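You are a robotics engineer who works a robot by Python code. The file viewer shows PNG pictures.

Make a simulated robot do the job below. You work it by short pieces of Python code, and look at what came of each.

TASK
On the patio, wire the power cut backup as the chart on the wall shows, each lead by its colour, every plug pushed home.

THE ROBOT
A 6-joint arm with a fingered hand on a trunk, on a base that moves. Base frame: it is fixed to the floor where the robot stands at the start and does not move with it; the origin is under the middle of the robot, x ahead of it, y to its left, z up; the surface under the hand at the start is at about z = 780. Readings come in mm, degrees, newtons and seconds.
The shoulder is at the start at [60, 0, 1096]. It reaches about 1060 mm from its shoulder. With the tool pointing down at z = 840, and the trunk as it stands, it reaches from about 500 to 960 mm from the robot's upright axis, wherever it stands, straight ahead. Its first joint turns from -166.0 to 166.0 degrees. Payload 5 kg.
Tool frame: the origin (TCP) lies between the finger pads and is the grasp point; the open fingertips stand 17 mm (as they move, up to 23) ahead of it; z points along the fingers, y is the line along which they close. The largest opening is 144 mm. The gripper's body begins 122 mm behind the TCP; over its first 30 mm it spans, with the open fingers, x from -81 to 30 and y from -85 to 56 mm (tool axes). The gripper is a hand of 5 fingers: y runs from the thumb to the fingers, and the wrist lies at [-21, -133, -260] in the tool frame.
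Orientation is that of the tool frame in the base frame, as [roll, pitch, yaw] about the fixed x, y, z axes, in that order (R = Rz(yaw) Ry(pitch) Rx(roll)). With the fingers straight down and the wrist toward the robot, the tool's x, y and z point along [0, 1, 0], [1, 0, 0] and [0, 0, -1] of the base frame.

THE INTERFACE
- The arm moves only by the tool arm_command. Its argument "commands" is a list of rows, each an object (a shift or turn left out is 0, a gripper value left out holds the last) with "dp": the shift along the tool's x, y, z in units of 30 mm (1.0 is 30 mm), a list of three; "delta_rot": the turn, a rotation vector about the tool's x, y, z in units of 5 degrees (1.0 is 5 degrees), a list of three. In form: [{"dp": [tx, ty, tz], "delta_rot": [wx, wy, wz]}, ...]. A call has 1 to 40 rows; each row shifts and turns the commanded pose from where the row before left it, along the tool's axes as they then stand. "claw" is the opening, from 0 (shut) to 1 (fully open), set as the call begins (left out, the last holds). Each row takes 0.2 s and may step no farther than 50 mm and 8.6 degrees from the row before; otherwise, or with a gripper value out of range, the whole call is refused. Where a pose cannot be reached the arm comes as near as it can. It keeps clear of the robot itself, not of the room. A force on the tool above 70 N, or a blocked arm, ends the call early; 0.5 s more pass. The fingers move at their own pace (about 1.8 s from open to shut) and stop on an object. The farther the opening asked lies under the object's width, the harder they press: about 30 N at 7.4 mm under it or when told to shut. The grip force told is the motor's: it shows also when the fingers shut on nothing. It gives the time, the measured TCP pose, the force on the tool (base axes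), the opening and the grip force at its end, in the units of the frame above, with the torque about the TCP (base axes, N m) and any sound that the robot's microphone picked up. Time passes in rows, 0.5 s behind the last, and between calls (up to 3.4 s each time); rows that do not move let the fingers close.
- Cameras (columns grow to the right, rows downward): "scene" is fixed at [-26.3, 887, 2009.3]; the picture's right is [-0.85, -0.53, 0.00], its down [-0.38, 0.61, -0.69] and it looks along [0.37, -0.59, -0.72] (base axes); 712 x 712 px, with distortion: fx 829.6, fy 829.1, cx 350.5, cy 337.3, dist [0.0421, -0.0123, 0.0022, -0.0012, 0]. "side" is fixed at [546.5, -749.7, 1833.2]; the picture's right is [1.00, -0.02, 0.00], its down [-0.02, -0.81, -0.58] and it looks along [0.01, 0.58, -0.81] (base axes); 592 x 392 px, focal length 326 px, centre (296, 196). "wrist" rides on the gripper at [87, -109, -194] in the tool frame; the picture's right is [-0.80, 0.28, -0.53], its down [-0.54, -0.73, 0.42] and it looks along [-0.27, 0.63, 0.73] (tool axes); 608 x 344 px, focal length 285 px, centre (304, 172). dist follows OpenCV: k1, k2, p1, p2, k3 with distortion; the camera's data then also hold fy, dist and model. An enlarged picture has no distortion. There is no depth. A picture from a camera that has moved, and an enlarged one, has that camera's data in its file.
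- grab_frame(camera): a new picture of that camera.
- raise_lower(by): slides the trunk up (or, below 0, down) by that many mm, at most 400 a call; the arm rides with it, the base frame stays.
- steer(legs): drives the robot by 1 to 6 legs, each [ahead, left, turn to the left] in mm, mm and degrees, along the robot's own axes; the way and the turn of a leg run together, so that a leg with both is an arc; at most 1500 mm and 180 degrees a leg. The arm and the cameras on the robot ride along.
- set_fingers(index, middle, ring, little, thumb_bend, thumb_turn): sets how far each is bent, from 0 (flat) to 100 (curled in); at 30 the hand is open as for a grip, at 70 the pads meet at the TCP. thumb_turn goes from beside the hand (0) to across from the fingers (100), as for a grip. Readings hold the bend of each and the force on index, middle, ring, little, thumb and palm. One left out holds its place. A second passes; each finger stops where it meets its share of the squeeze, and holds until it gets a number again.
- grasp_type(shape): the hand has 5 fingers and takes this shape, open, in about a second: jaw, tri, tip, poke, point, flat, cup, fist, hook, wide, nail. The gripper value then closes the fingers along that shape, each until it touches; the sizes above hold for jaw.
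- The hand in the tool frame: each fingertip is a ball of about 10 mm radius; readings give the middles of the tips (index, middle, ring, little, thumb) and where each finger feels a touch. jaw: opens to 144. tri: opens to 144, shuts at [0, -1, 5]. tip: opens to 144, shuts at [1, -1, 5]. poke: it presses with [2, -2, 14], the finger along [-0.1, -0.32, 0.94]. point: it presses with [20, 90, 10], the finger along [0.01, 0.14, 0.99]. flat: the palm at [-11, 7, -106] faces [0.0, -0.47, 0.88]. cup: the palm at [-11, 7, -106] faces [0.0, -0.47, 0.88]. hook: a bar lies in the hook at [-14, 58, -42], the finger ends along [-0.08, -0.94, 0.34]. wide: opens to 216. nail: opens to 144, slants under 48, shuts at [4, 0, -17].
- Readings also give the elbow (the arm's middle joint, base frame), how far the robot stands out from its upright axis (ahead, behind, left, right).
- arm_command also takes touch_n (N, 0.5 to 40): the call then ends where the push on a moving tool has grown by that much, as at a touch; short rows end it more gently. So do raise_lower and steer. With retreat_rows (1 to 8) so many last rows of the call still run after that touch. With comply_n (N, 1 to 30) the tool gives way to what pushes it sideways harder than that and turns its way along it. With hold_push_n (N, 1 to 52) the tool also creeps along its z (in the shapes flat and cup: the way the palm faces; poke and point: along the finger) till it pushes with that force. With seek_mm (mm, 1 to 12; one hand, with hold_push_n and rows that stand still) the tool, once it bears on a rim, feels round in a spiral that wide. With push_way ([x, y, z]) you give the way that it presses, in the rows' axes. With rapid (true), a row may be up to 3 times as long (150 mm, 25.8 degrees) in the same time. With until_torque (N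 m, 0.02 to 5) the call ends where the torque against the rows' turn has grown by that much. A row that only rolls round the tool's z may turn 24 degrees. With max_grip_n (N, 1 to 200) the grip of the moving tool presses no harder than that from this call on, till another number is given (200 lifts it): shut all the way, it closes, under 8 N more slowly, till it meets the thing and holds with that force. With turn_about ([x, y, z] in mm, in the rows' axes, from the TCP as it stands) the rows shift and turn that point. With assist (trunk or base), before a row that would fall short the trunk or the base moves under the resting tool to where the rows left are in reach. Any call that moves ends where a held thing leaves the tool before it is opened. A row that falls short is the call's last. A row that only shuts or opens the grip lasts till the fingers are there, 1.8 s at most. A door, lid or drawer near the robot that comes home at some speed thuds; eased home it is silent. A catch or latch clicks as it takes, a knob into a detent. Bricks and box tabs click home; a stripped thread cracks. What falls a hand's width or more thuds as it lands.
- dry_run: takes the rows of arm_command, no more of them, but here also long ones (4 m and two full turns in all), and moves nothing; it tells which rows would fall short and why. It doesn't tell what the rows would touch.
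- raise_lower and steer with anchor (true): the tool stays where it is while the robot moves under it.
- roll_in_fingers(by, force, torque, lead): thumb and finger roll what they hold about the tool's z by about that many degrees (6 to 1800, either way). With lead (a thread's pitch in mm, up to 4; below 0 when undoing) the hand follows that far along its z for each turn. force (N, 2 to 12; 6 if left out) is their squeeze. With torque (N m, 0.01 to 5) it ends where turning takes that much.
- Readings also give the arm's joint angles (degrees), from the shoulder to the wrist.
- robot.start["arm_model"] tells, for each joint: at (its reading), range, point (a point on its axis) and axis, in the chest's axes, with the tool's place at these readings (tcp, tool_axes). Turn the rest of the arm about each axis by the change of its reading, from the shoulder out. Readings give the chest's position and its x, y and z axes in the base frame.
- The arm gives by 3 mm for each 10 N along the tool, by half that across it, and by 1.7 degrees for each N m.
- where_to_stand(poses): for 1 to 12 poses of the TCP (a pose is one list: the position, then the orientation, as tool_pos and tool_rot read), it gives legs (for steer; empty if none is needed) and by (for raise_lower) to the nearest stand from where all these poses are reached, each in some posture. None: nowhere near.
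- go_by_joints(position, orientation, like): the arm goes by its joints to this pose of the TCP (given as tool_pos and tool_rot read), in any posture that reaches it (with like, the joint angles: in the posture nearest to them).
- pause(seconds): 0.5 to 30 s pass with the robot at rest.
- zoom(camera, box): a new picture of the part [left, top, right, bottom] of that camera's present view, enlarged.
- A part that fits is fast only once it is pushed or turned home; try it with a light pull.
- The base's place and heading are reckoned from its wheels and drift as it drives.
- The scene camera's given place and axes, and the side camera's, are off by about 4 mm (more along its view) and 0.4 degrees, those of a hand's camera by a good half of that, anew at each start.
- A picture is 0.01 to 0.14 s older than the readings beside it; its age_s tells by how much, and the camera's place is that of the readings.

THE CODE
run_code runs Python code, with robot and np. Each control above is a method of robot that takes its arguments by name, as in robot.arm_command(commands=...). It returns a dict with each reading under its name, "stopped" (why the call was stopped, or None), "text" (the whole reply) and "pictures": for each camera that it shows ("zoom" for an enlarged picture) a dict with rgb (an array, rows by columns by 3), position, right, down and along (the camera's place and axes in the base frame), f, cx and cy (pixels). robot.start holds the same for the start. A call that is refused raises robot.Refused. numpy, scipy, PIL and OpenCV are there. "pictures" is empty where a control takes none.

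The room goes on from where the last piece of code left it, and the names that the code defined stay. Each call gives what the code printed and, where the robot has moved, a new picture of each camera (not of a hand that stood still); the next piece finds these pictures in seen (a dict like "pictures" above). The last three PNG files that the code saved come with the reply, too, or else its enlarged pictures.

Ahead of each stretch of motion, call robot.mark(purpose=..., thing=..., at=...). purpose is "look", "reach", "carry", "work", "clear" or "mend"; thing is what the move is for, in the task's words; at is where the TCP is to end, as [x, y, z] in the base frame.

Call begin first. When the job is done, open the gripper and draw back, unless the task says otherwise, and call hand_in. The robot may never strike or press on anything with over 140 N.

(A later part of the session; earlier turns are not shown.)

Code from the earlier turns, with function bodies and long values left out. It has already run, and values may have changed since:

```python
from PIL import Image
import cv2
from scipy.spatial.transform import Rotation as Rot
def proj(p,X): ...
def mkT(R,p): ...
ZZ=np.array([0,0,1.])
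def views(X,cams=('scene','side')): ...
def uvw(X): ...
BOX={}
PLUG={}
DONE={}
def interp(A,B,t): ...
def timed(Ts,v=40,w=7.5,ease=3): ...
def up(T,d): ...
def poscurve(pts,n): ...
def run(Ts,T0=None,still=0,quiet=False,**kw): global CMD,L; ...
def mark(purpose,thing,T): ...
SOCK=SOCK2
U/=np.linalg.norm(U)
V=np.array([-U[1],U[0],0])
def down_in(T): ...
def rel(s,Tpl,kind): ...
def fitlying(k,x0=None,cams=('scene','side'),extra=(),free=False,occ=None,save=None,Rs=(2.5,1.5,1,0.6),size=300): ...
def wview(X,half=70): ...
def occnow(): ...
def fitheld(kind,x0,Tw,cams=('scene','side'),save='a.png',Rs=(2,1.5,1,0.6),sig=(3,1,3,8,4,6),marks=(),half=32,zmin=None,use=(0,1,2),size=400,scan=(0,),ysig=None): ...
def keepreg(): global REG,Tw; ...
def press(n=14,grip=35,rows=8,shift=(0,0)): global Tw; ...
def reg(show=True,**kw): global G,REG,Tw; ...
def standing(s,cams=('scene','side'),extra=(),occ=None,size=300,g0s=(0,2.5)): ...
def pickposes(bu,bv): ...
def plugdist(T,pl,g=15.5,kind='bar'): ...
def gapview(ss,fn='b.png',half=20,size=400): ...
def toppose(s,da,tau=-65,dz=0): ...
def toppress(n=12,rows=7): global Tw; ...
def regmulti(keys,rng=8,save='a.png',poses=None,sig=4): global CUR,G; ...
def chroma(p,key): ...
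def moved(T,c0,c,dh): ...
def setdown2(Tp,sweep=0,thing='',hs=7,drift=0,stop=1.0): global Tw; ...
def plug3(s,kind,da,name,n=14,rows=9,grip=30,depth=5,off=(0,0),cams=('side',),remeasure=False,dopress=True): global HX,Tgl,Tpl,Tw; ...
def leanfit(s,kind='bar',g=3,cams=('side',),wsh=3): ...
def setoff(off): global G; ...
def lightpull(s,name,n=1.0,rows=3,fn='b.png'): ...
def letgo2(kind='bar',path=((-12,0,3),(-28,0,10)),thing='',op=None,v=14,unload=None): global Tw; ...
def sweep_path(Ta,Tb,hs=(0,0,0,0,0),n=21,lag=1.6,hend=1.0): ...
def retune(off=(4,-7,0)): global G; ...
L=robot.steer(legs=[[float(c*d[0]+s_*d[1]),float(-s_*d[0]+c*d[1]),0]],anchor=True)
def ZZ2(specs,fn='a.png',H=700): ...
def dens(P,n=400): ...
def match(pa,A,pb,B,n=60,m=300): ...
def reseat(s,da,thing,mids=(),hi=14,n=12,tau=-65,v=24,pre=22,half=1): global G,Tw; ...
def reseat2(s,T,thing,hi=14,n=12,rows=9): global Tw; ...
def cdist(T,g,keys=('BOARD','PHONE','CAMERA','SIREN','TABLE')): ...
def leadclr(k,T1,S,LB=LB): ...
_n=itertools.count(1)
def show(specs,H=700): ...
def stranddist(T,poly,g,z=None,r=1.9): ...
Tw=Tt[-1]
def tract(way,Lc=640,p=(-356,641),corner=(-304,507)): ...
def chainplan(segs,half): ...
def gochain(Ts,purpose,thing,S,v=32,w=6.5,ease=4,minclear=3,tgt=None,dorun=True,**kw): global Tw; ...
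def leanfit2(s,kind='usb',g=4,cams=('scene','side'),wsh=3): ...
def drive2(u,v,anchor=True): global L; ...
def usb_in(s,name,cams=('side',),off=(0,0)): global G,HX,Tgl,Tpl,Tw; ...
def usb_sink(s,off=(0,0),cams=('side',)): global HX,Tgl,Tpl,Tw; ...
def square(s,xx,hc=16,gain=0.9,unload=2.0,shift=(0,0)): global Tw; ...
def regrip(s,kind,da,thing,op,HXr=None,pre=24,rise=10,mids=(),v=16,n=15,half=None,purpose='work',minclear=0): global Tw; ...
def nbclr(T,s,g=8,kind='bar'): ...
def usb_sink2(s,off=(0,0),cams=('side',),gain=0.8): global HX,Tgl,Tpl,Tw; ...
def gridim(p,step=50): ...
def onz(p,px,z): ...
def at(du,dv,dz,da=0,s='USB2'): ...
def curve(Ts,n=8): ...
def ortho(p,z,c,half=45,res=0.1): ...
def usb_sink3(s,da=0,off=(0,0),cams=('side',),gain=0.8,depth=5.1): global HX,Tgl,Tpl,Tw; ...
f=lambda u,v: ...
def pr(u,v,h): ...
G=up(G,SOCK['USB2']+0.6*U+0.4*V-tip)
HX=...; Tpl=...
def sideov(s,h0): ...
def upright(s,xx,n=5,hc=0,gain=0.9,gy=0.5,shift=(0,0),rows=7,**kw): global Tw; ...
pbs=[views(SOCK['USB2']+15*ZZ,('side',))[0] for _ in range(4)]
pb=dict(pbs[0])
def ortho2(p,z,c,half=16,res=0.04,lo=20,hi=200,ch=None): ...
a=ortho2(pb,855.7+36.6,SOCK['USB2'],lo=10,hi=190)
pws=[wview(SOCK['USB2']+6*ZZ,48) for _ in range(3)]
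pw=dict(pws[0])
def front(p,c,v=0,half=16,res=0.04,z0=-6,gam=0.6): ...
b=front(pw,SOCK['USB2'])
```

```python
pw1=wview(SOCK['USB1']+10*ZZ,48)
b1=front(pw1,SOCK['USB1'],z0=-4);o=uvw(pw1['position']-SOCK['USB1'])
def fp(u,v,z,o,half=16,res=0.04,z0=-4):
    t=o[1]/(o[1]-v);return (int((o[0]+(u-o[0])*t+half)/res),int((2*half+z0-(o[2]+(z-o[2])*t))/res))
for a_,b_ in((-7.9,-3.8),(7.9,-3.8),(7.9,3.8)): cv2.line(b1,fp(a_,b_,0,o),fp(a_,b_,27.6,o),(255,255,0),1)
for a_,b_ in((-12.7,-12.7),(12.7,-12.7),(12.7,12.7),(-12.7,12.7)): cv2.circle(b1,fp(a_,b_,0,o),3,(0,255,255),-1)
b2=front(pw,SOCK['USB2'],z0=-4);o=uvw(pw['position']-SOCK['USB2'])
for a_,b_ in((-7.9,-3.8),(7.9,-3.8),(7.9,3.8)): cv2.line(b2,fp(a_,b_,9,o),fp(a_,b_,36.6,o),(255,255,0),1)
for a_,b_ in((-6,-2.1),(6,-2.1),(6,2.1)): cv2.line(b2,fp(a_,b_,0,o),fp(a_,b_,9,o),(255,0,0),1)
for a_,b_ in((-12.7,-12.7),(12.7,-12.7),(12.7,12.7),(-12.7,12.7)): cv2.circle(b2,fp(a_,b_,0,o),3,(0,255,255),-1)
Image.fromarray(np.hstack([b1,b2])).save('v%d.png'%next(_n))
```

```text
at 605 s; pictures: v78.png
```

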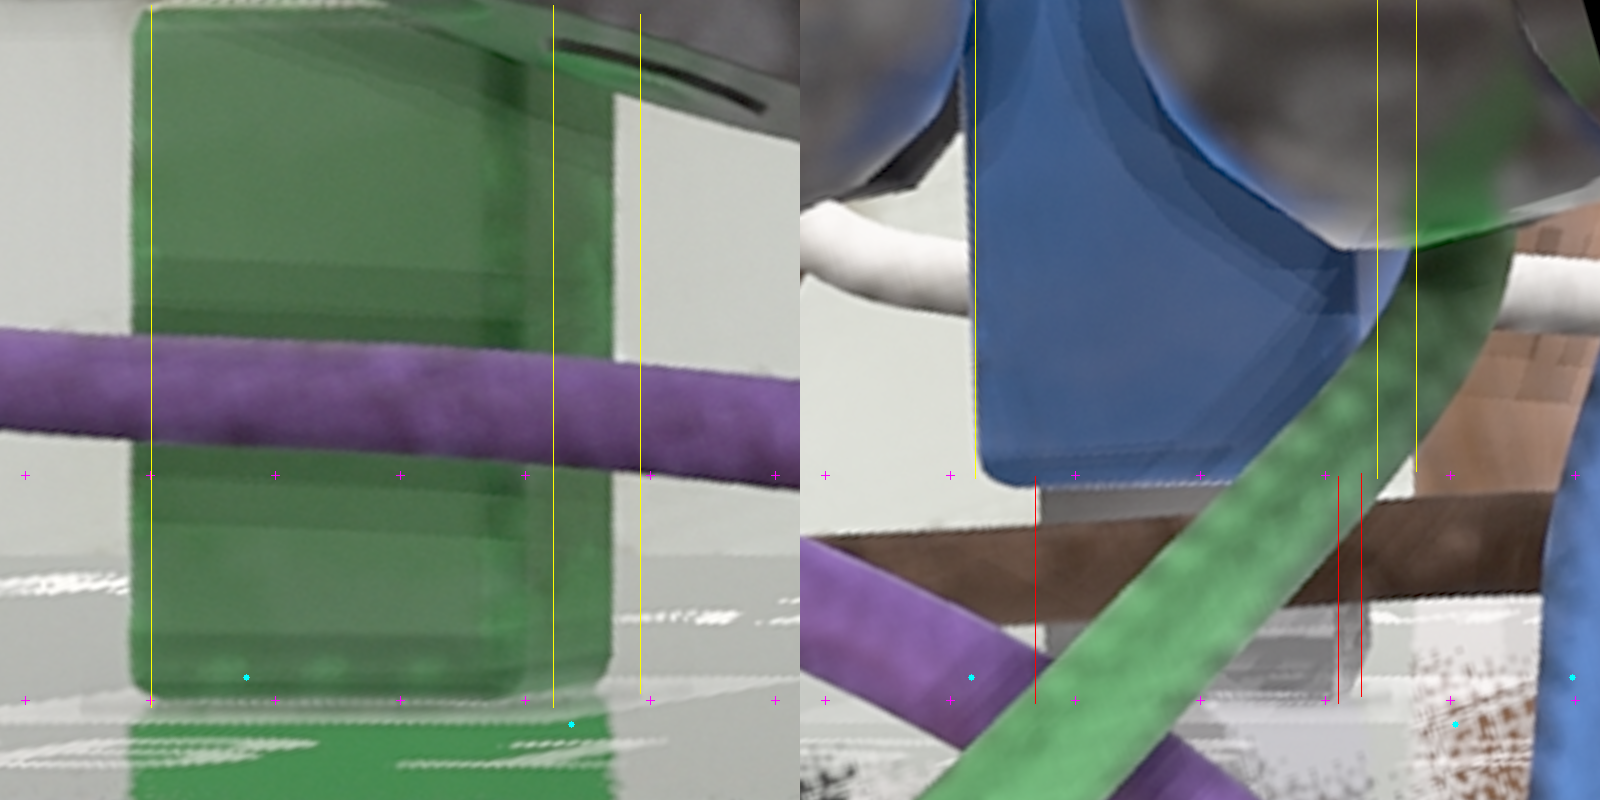

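```python
G=up(G,0.9*U-0.35*ZZ);keepreg()
c=SOCK['USB2']+1.5*U;R=Rot.from_rotvec(np.radians(1.5)*V+np.radians(0.5)*ZZ).as_matrix();T0_=Tw.copy();T1=up(mkT(R,c-R@c)@Tw,-1.45*U)
run([up(T0_,2.0),up(T1,2.6),up(T1,2.6)],T0=Tw,quiet=True);keepreg();print(uvw(Tw[:3,3]-T1[:3,3]),uvw(L['force']),L['grasp_force'])
def frontcheck(s='USB2',ref='USB1',h0=9):
    pw1=wview(SOCK[ref]+10*ZZ,48);pw=wview(SOCK[s]+8*ZZ,48)
    b1=front(pw1,SOCK[ref],z0=-4);o=uvw(pw1['position']-SOCK[ref])
    for a_,b_ in((-7.9,-3.8),(7.9,-3.8),(7.9,3.8)): cv2.line(b1,fp(a_,b_,0,o),fp(a_,b_,27.6,o),(255,255,0),1)
    b2=front(pw,SOCK[s],z0=-4);o=uvw(pw['position']-SOCK[s])
    for a_,b_ in((-7.9,-3.8),(7.9,-3.8),(7.9,3.8)): cv2.line(b2,fp(a_,b_,h0,o),fp(a_,b_,h0+27.6,o),(255,255,0),1)
    for a_,b_ in((-6,-2.1),(6,-2.1),(6,2.1)): cv2.line(b2,fp(a_,b_,0,o),fp(a_,b_,h0,o),(255,0,0),1)
    Image.fromarray(np.hstack([b1,b2])).save('v%d.png'%next(_n))
    pb=views(SOCK[s]+15*ZZ,('side',))[0];Image.fromarray(ortho2(pb,855.7+h0+27.6,SOCK[s],lo=10,hi=190,res=0.06)).save('v%d.png'%next(_n))
frontcheck(h0=10)
```

```text
[ 0.53 -1.5  -0.66] [-0.87  0.64  0.5 ] 7.7
at 605 s; pictures: scene, wrist, side, v79.png, v80.png
```

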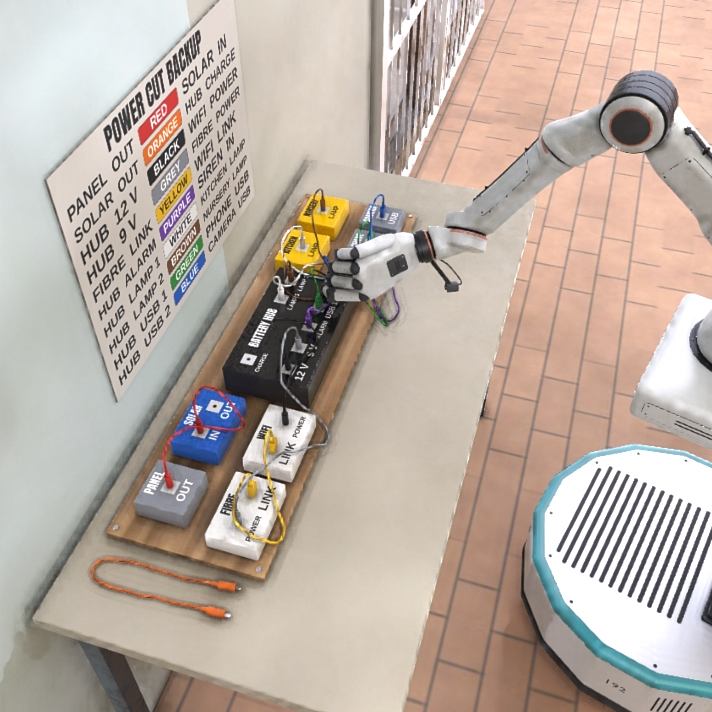

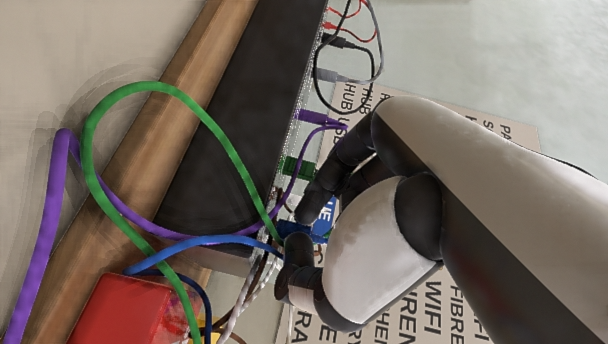

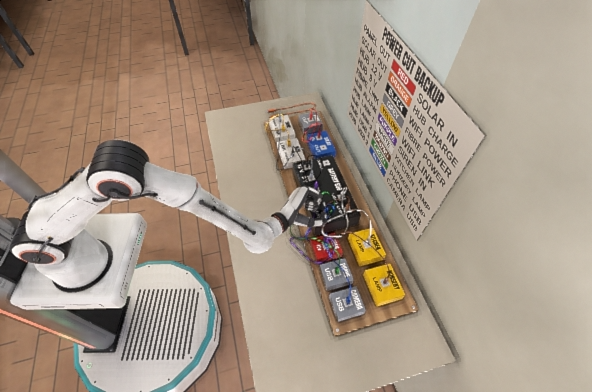

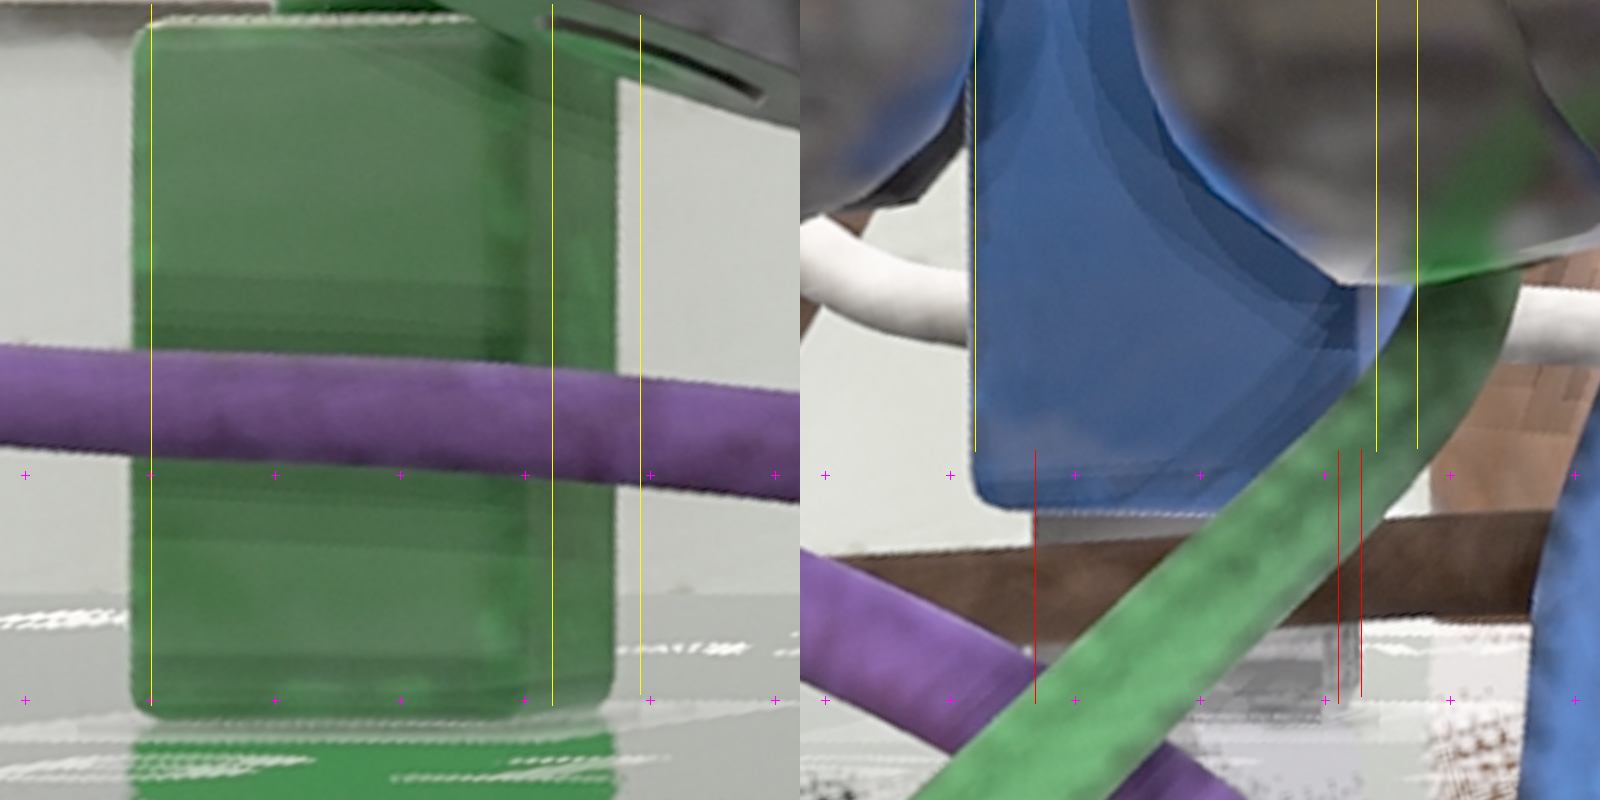

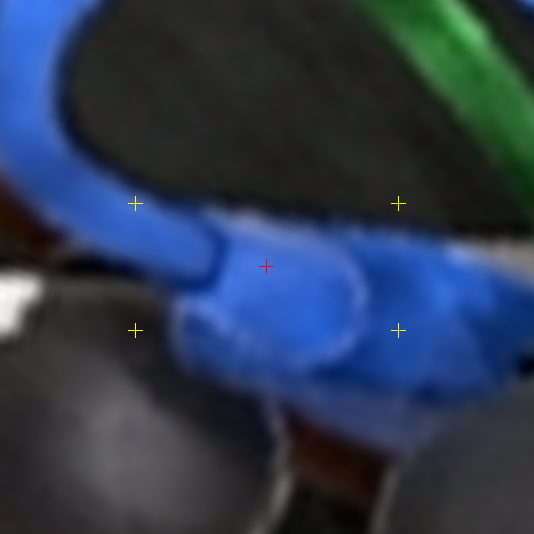

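```python
T0_=Tw.copy();T1=up(Tw,-0.5*U+0.9*V)
run([T1]+[up(T1,-h) for h in(0.8,1.8,2.8,3.8,4.8,5.8)],T0=Tw,touch_n=5,quiet=True);keepreg();print(uvw(Tw[:3,3]-T0_[:3,3]),uvw(L['force']),L['grasp_force'],L['stopped'],L.get('heard',''))
frontcheck(h0=5)
```

```text
[ 1.1   1.34 -2.24] [ 1.   -2.12  0.5 ] 18.0 stopped in row 7: the force on the tool changed by as much as was asked; the commanded pose now lies on the row's line, as far along as the tool got
at 608 s; pictures: scene, wrist, side, v81.png, v82.png
```

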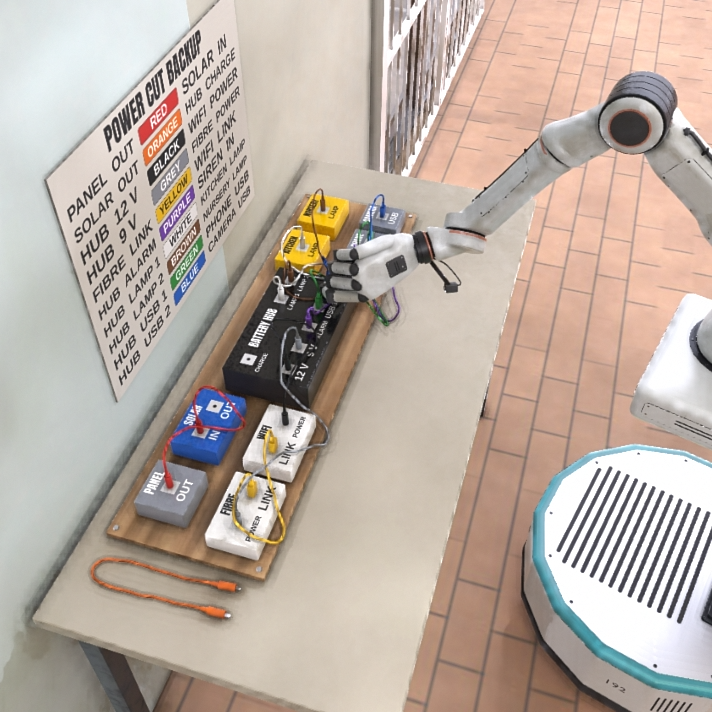

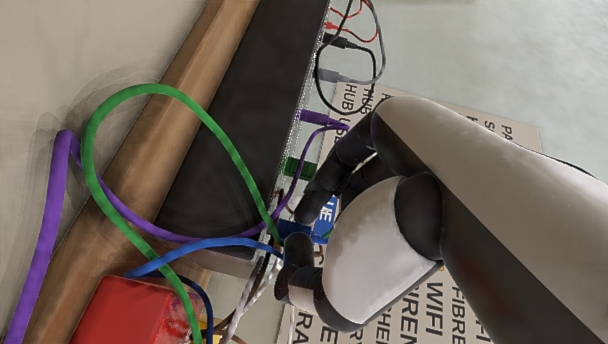

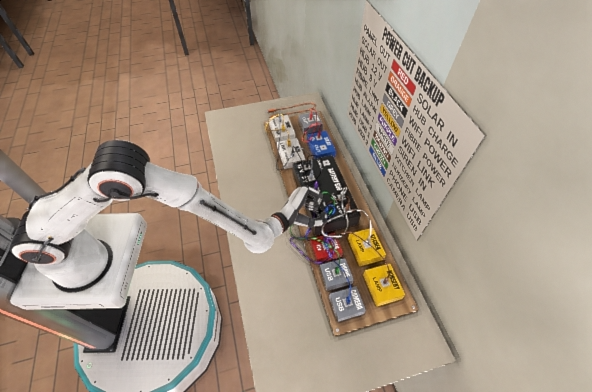

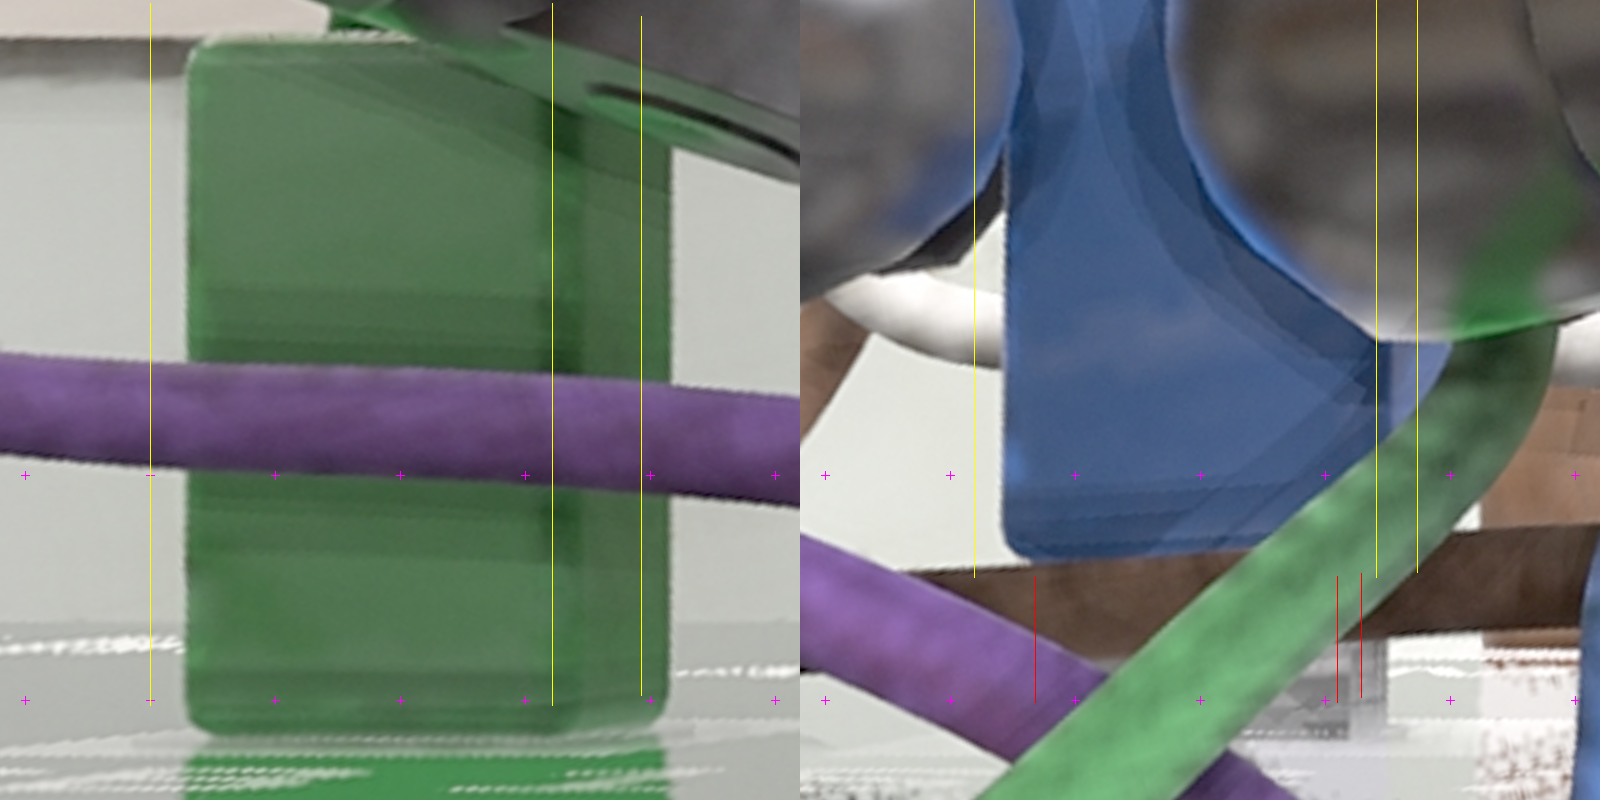

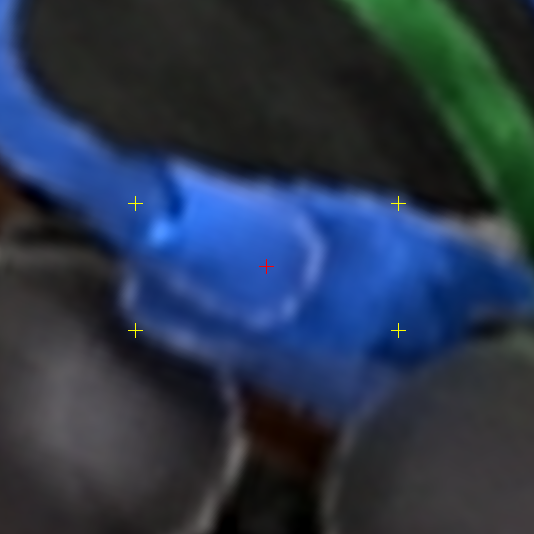

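```python
pa,pb=views(SOCK['USB2']+5*ZZ)
Image.fromarray(np.hstack([ortho(p,860.0,SOCK['USB2'],res=0.11) for p in(pb,pa)])).save('v%d.png'%next(_n))
```

```text
at 608 s; pictures: v83.png
```

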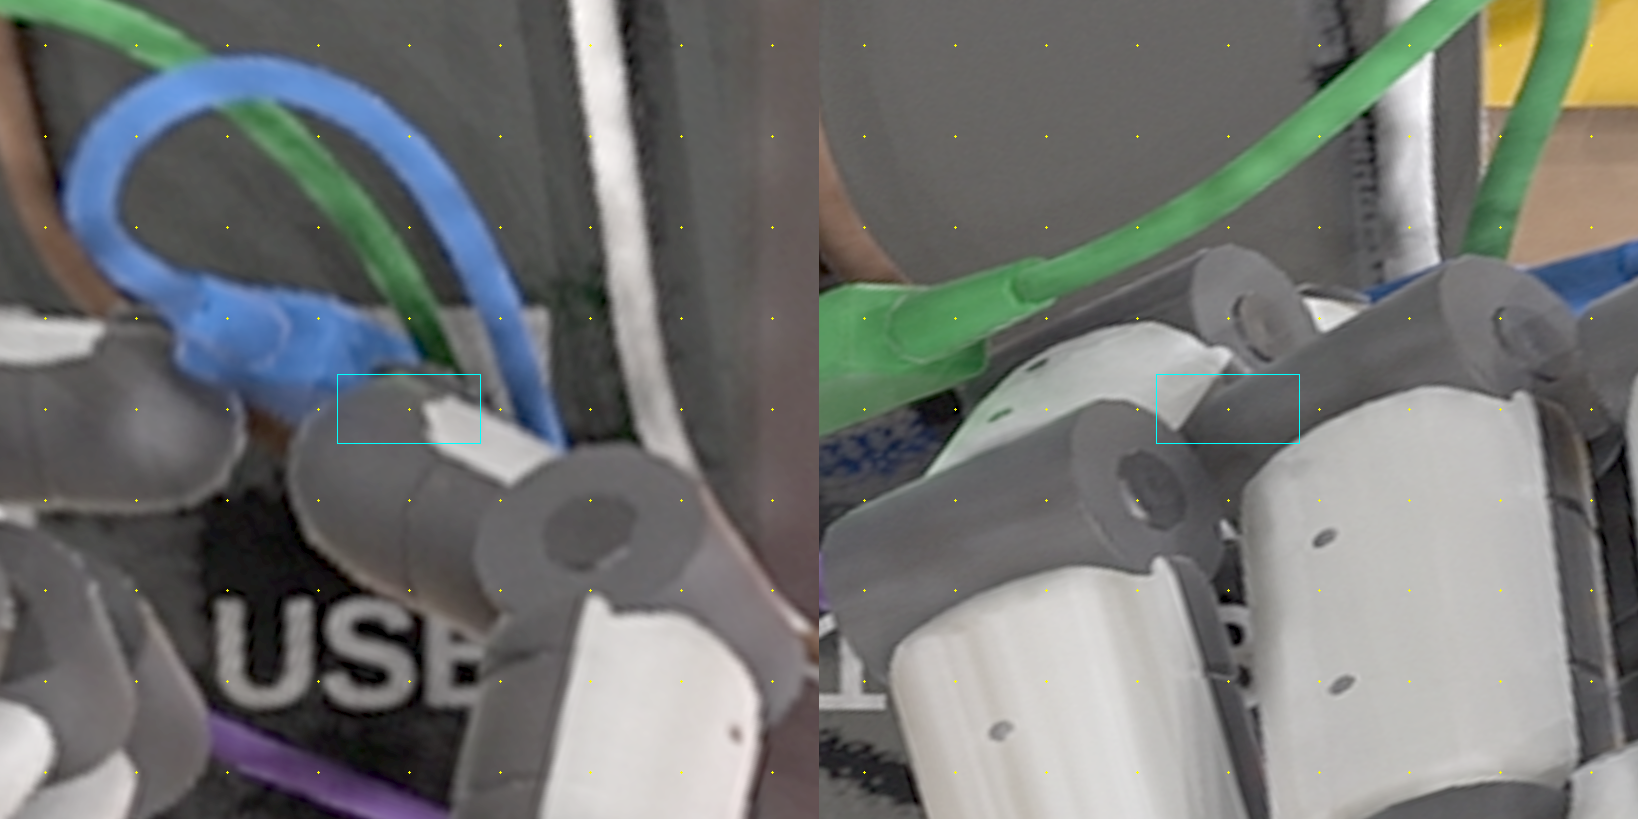

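```python
h=press(n=13,rows=11,grip=28,shift=(0,-1.5))
frontcheck(h0=0)
```

```text
press: sank 2.1 F [-1.6, 0.1, 13.1] mean [-1.53, -0.46, 11.28] grip 27.9 [[-1.0, 6.1, -6.0], None, None, None, [-3.0, -10.5, -6.9]] heard:
at 610 s; pictures: scene, wrist, side, v84.png, v85.png
```

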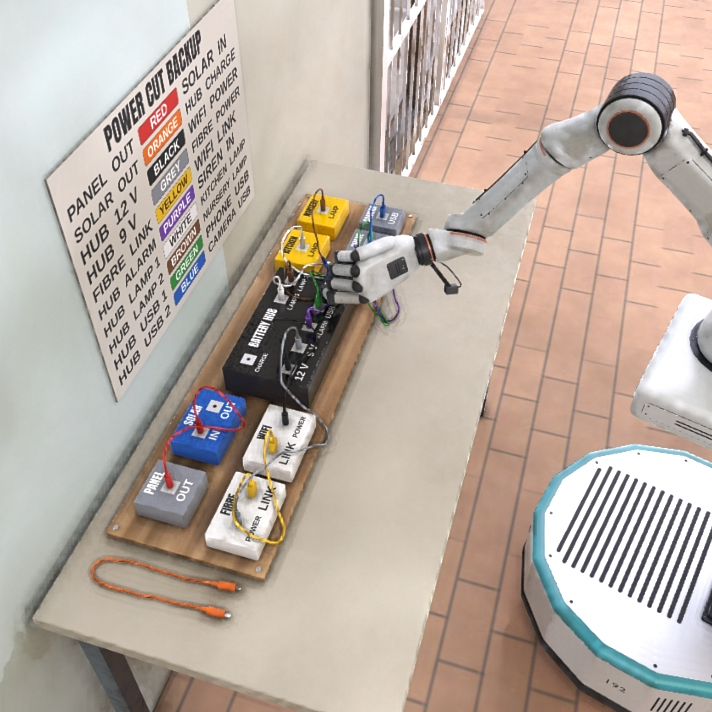

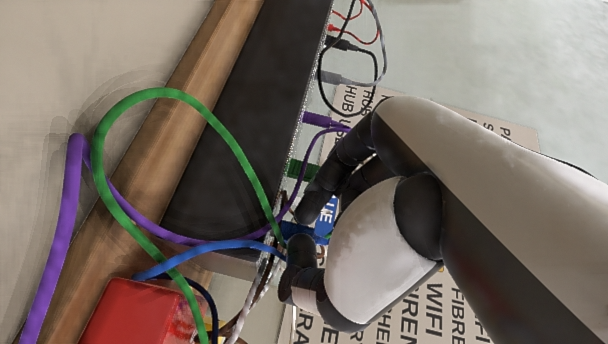

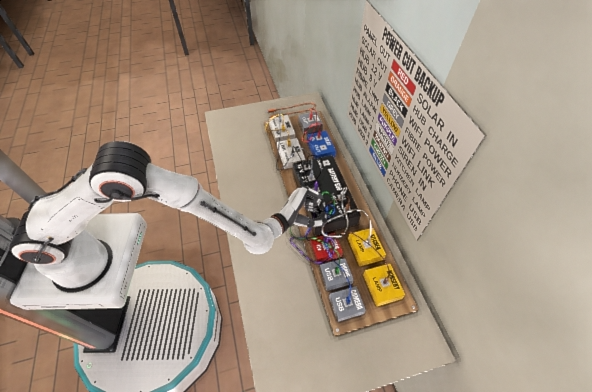

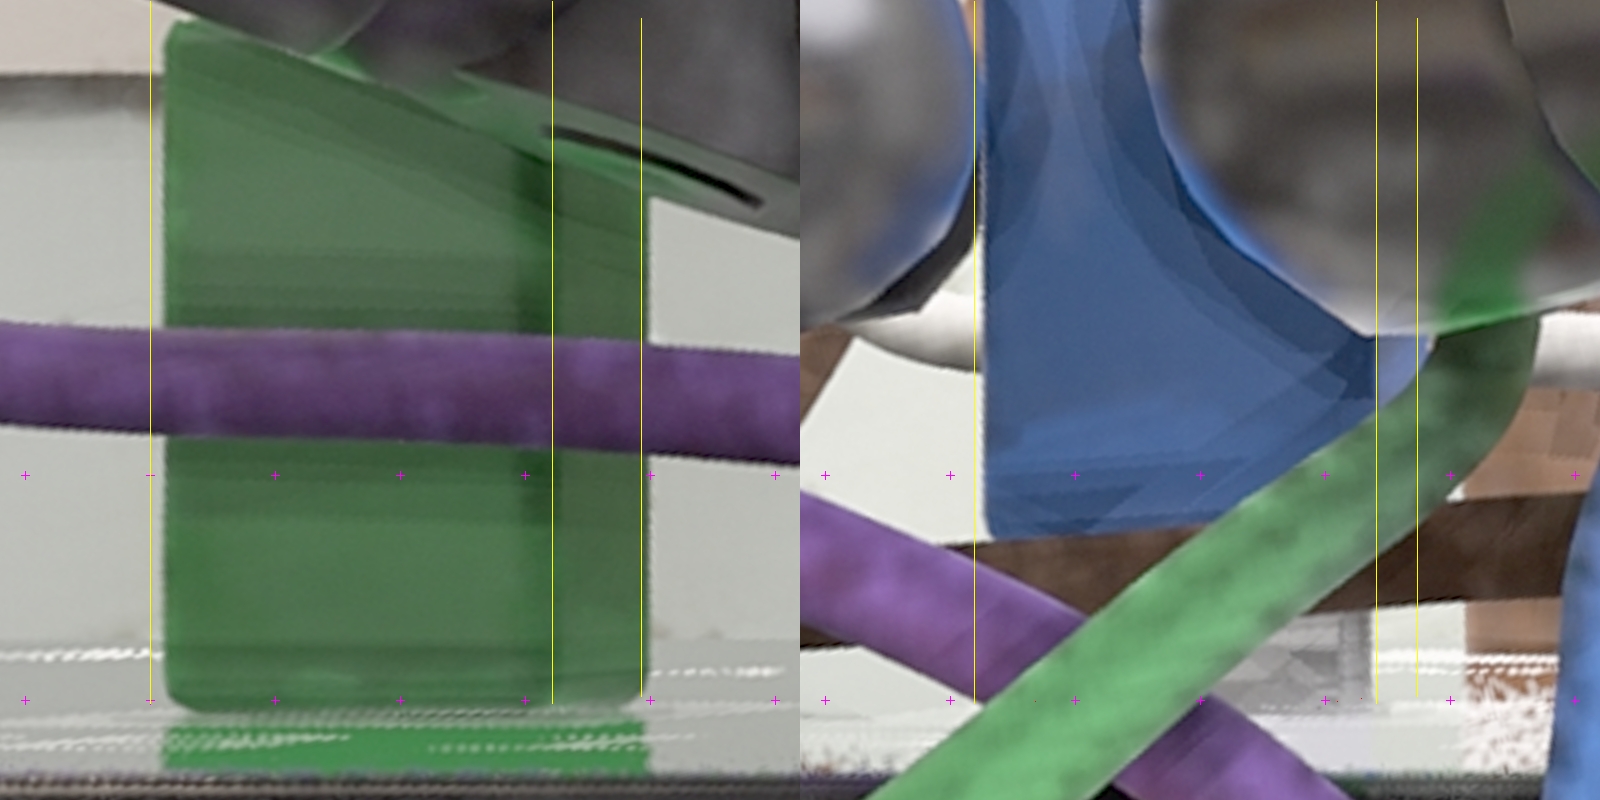

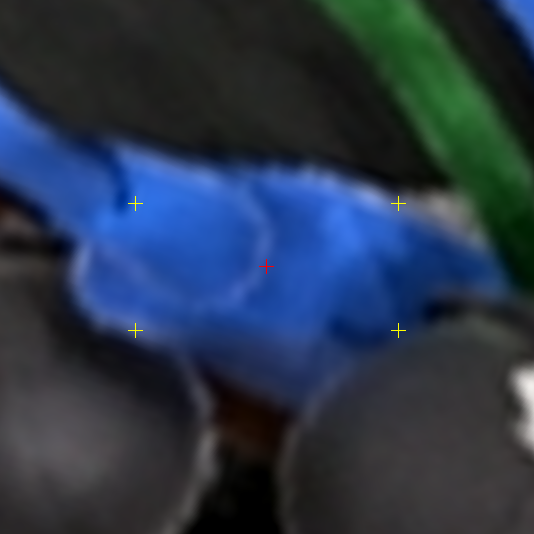

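```python
F=np.array(L['force']);Mq=np.array(L['ft_torque']);r=(SOCK['USB2']-Tw[:3,3])/1000;print('torque at socket',uvw(Mq-np.cross(r,F)),L['finger forces'])
square('USB2',[0,0,6.5,0,0,-5.5],hc=14,gain=1.0,unload=2.0,shift=(0,0))
F=np.array(L['force']);Mq=np.array(L['ft_torque']);r=(SOCK['USB2']-Tw[:3,3])/1000;print('torque at socket',uvw(Mq-np.cross(r,F)),L['finger forces'])
h=press(n=13,rows=11,grip=28,shift=(0,-0.5))
frontcheck(h0=0)
```

```text
torque at socket [-0.02  0.03  0.05] [30.0, 0.0, 0.0, 0.0, 27.8, 0.0]
squared: F [-0.54 -0.89  5.8 ] 
torque at socket [-0.03  0.01 -0.02] [26.5, 0.0, 0.0, 0.0, 27.5, 0.1]
press: sank 4.6 F [1.9, 1.7, 11.9] mean [-0.51, 0.47, 10.57] grip 27.9 [[-1.6, 5.8, -5.8], None, None, None, [-4.6, -9.4, -6.1]] heard: snap
at 613 s; pictures: scene, wrist, side, v86.png, v87.png
```

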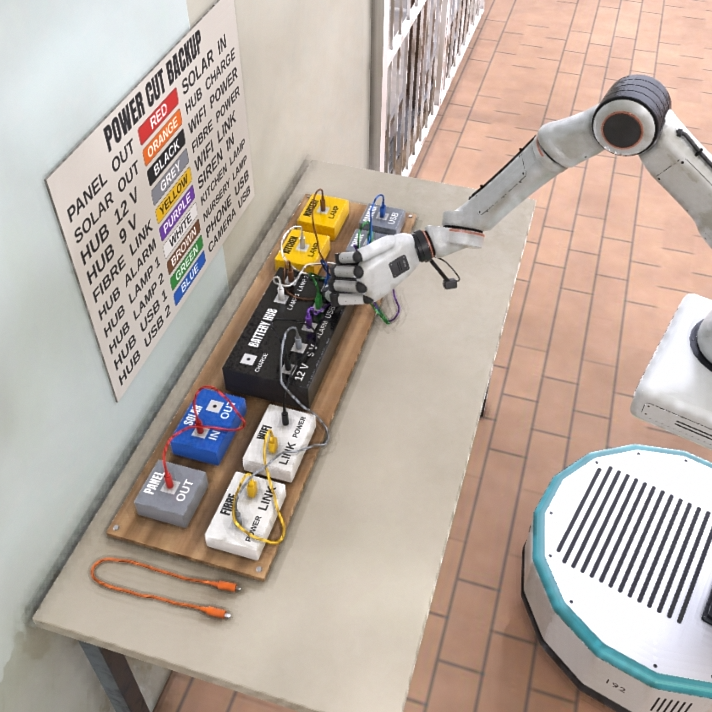

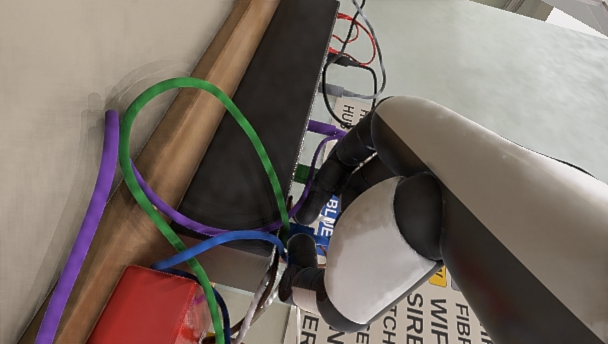

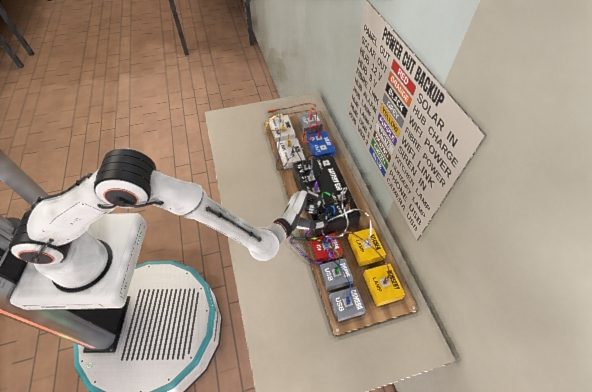

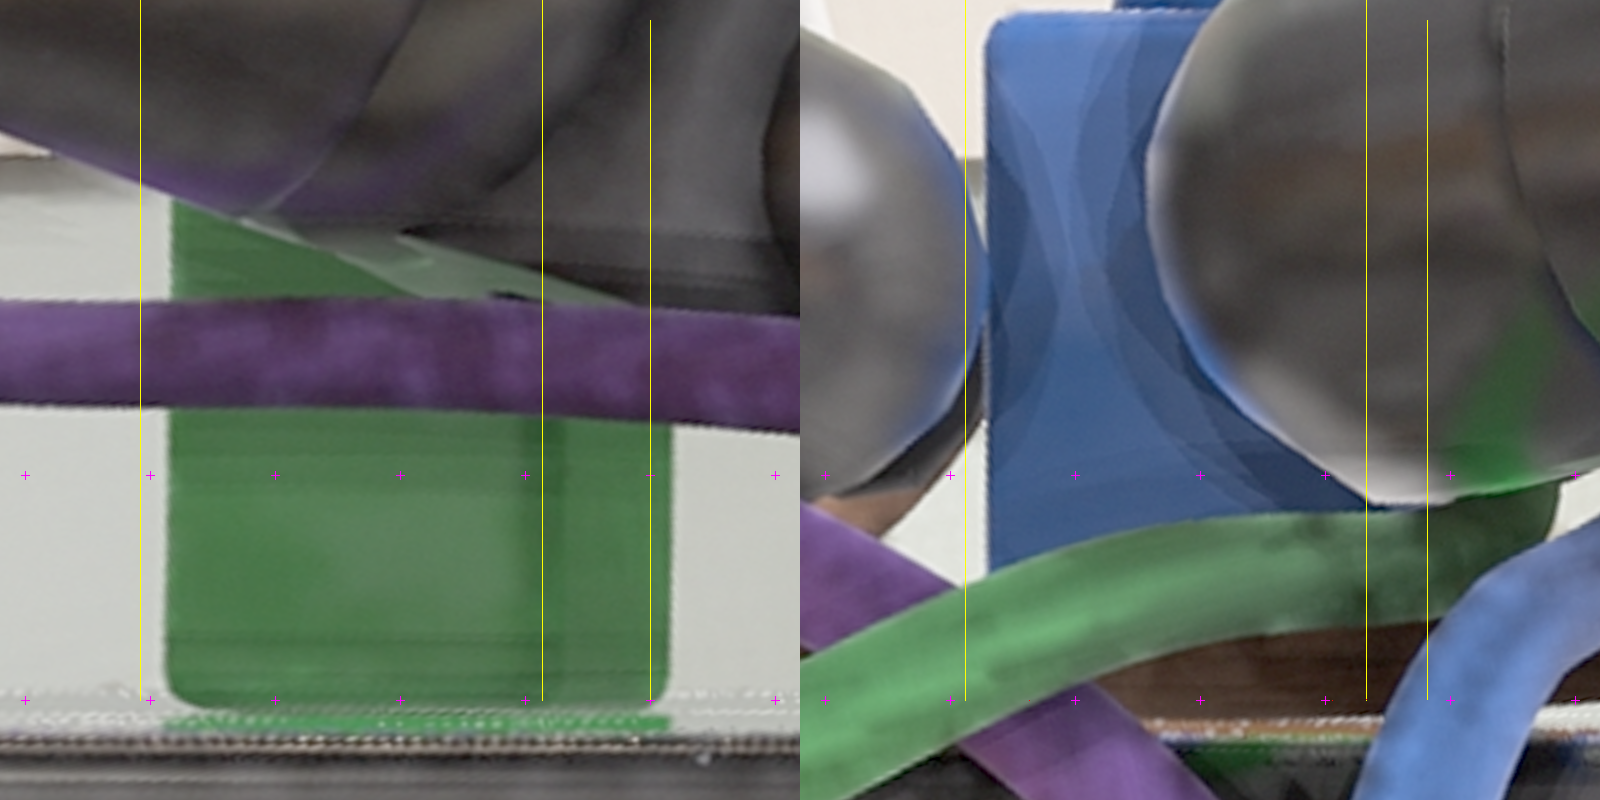

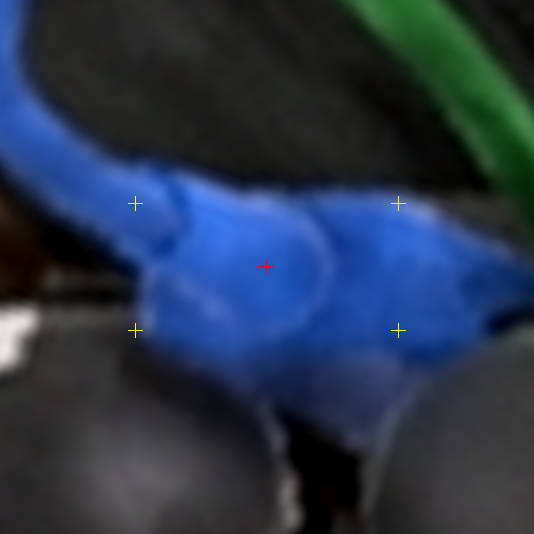

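```python
DONE['USB2']='bl2'
print(DONE['USB1'])
G=up(G,-0.9*U+0.35*ZZ);keepreg()
T=Tw.copy();h=T[:3,2].copy();h[2]=0;h/=np.linalg.norm(h);y=np.cross(ZZ,h)*np.sign(T[:3,1]@np.cross(ZZ,h));print(uvw(h),uvw(y))
path=((-10,-1.5,2),(-28,-2,14),(-60,0,48))
for a,b,c in ((0,0,2),(0,-1.5,2))+path: print(nbclr(up(T,a*h+b*y+c*ZZ),'USB1',g=16,kind='usb'),nbclr(up(T,a*h+b*y+c*ZZ),'USB2',g=16,kind='usb'),end=' | ')
T1=up(T,2.3*ZZ-1.2*y)
ss,P,s_=poscurve([np.zeros(3)]+[a*h+b*y+c*ZZ for a,b,c in path],40);Ts=timed([up(T1,p) for p in P],v=14,ease=3)
mark('clear','blue plug in HUB USB 2',Ts[-1]);run([T1]*2+Ts,T0=T,claw=17/144);keepreg()
reg()
gapview(['USB2','USB1'],fn='v%d.png'%next(_n),size=500)
CUR='bl';_=standing('USB2',occ=occnow())
show([('scene',(280,250,380,350)),('scene',(70,530,290,650))],H=600)
```

```text
gr1
[0.08 1.   0.  ] [-1.    0.08  0.  ]
0.1 1.3 | 0.7 2.4 | 8.8 8.5 | 28.7 26.5 | 70.7 68.7 | t615.6 pinch[ 588.1 -157.6  919. ] psi/tau[ 97.8 -66.6] F[-0.5, 0.2, 0.5] Tq[-0.01, 0.04, 0.0] gap18.6 grip0.1 ff[0.0, 0.1, 0.1, 0.1, 0.0] tips[[4.1, 18.8, -15.8], [2.2, -20.4, -17.1]] q[ -2  36 114 -39 -66 -27] err[-7.3  2.4 -2.9] [-0.2  0.1  0.6]  {"joints allow a turn about the tool's z of": [260.0, -70.0]}
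pnp [ 1.09 -1.18  0.7  -0.1  -0.   -0.  ] sd [0.3  0.14 0.06] CHARGE:0.5 9V:0.4 ALARM:0.9 12V:0.6 USB1:0.8 LAMP1:0.8 USB2:0.2 LAMP2:0.4 W_POW:0.7 
USB2 gap 0.9 lean [-0.1 -0.5] [(87, 0.29), (71, 0.52)]
at 616 s; pictures: scene, wrist, side, v88.png, v89.png
```

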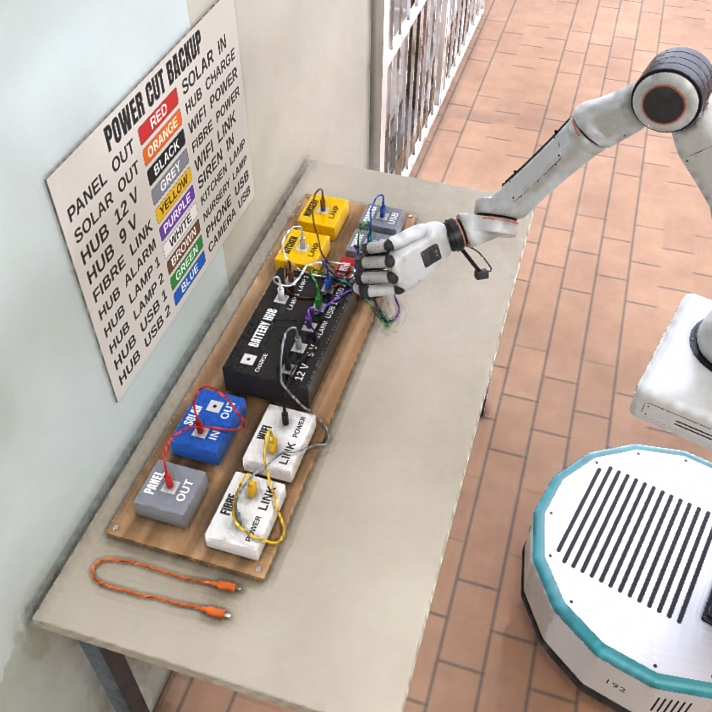

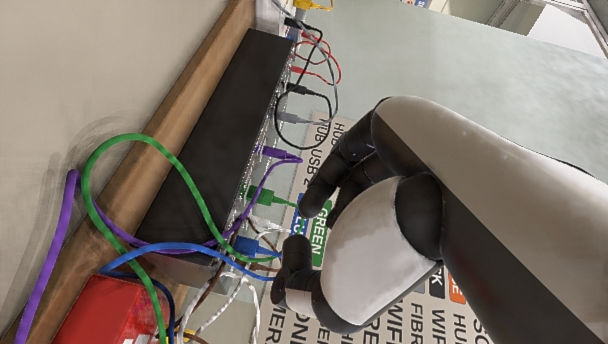

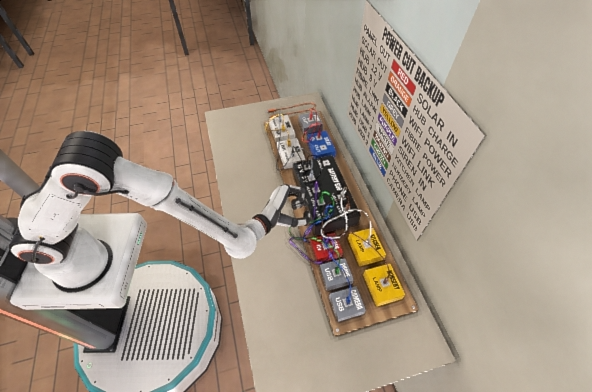

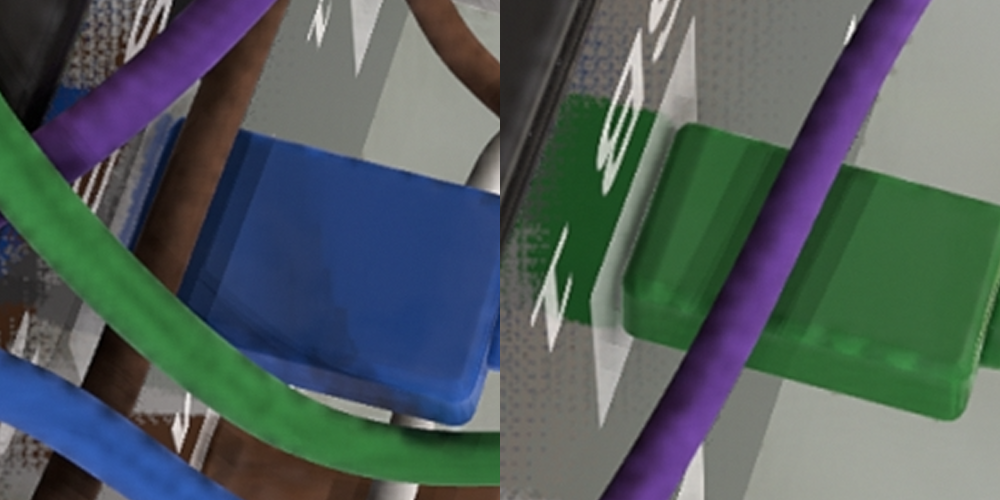

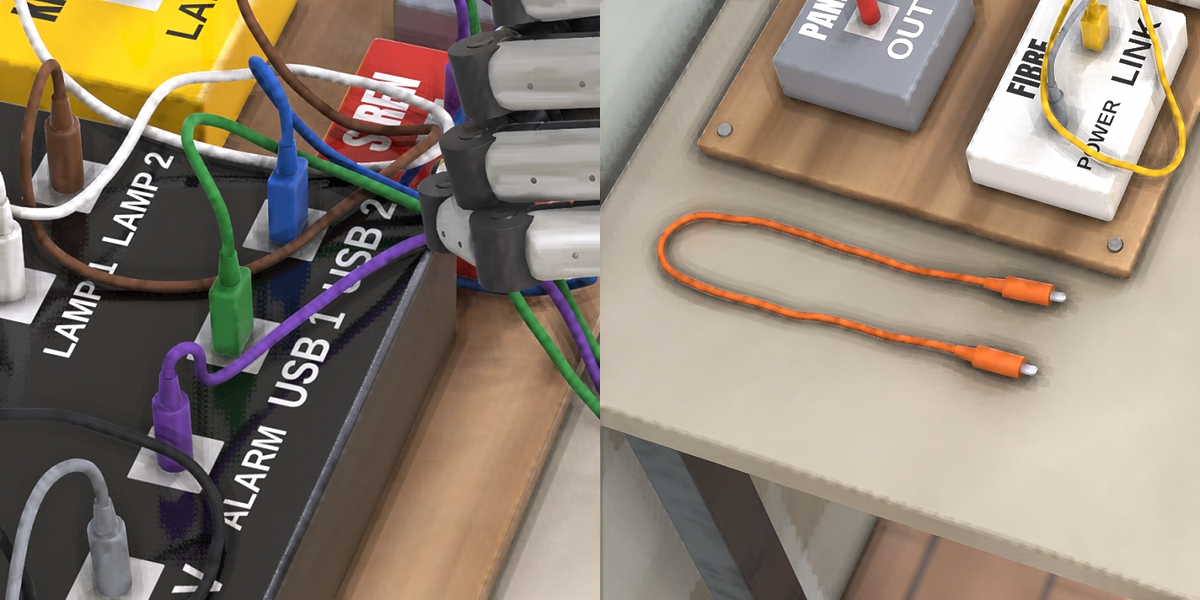

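```python
CUR='or'
for k_ in('or1','or2'):
    xx,im=fitlying(k_,cams=('scene','side') if k_=='or2' else('scene',));PLUG[k_]=xx[:4].copy()
print({k_:v_.tolist() for k_,v_ in BOX.items()})
```

```text
or1 [ 468.82  455.47  784.9  -166.31    0.03   -0.  ] uv [-322.93  568.3   784.9 ] ang -91 [(141, 0.38)]
or2 [ 455.58  495.38  784.08 -163.3     0.1     0.  ] uv [-364.88  565.52  784.08] ang -88 [(141, 0.95), (140, 0.96)]
{'PANEL': [[-254.26746655481867, 670.1211759821106, 740.0], [-160.46931716210923, 757.6614144452694, 830.6]], 'SOLAR': [[-121.57777604045475, 670.8957632998587, 740.0], [9.032514057672518, 757.2515749235192, 830.6]], 'HUB': [[46.53236319301617, 559.619274433757, 740.0], [342.4211569563965, 728.2649925209575, 855.6]], 'FIBRE': [[-270.6571921375231, 536.1293818078592, 740.0], [-140.08786238505954, 623.5216282094221, 825.6]], 'WIFI': [[-116.41194819561359, 536.6418733668207, 740.0], [14.18880397954582, 622.8660426828486, 825.6]], 'SIREN': [[364.8913364468076, 535.914807032123, 740.0], [449.1355634805428, 623.9453014121174, 825.6]], 'PHONE': [[465.5321292908508, 536.3537512765836, 740.0], [548.6154037591841, 623.457950184773, 825.6]], 'CAMERA': [[565.006664762972, 536.1064011561364, 740.0], [649.0363634726991, 622.2840881961437, 825.6]], 'KITCHEN': [[390.0898713089341, 672.3297978806204, 740.0], [498.63615547849247, 757.9882588528418, 830.6]], 'NURSERY': [[529.8464436533311, 672.3075450276784, 740.0], [638.4181545496862, 757.9721733464053, 830.6]], 'BOARD': [[-295.7726969673923, 513.7416978670067, 740.0], [681.3904859031517, 792.8127052862276, 791.6]], 'TABLE': [[-458.040057202396, 254.98645064351757, 740.0], [838.0783946404938, 827.8610511694417, 780.7]], 'WALL': [[-2000.0, 838.0, 0.0], [2000.0, 1500.0, 3000.0]]}
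at 616 s; pictures: 2904_zoom.png, 2905_zoom.png, 2906_zoom.png
```

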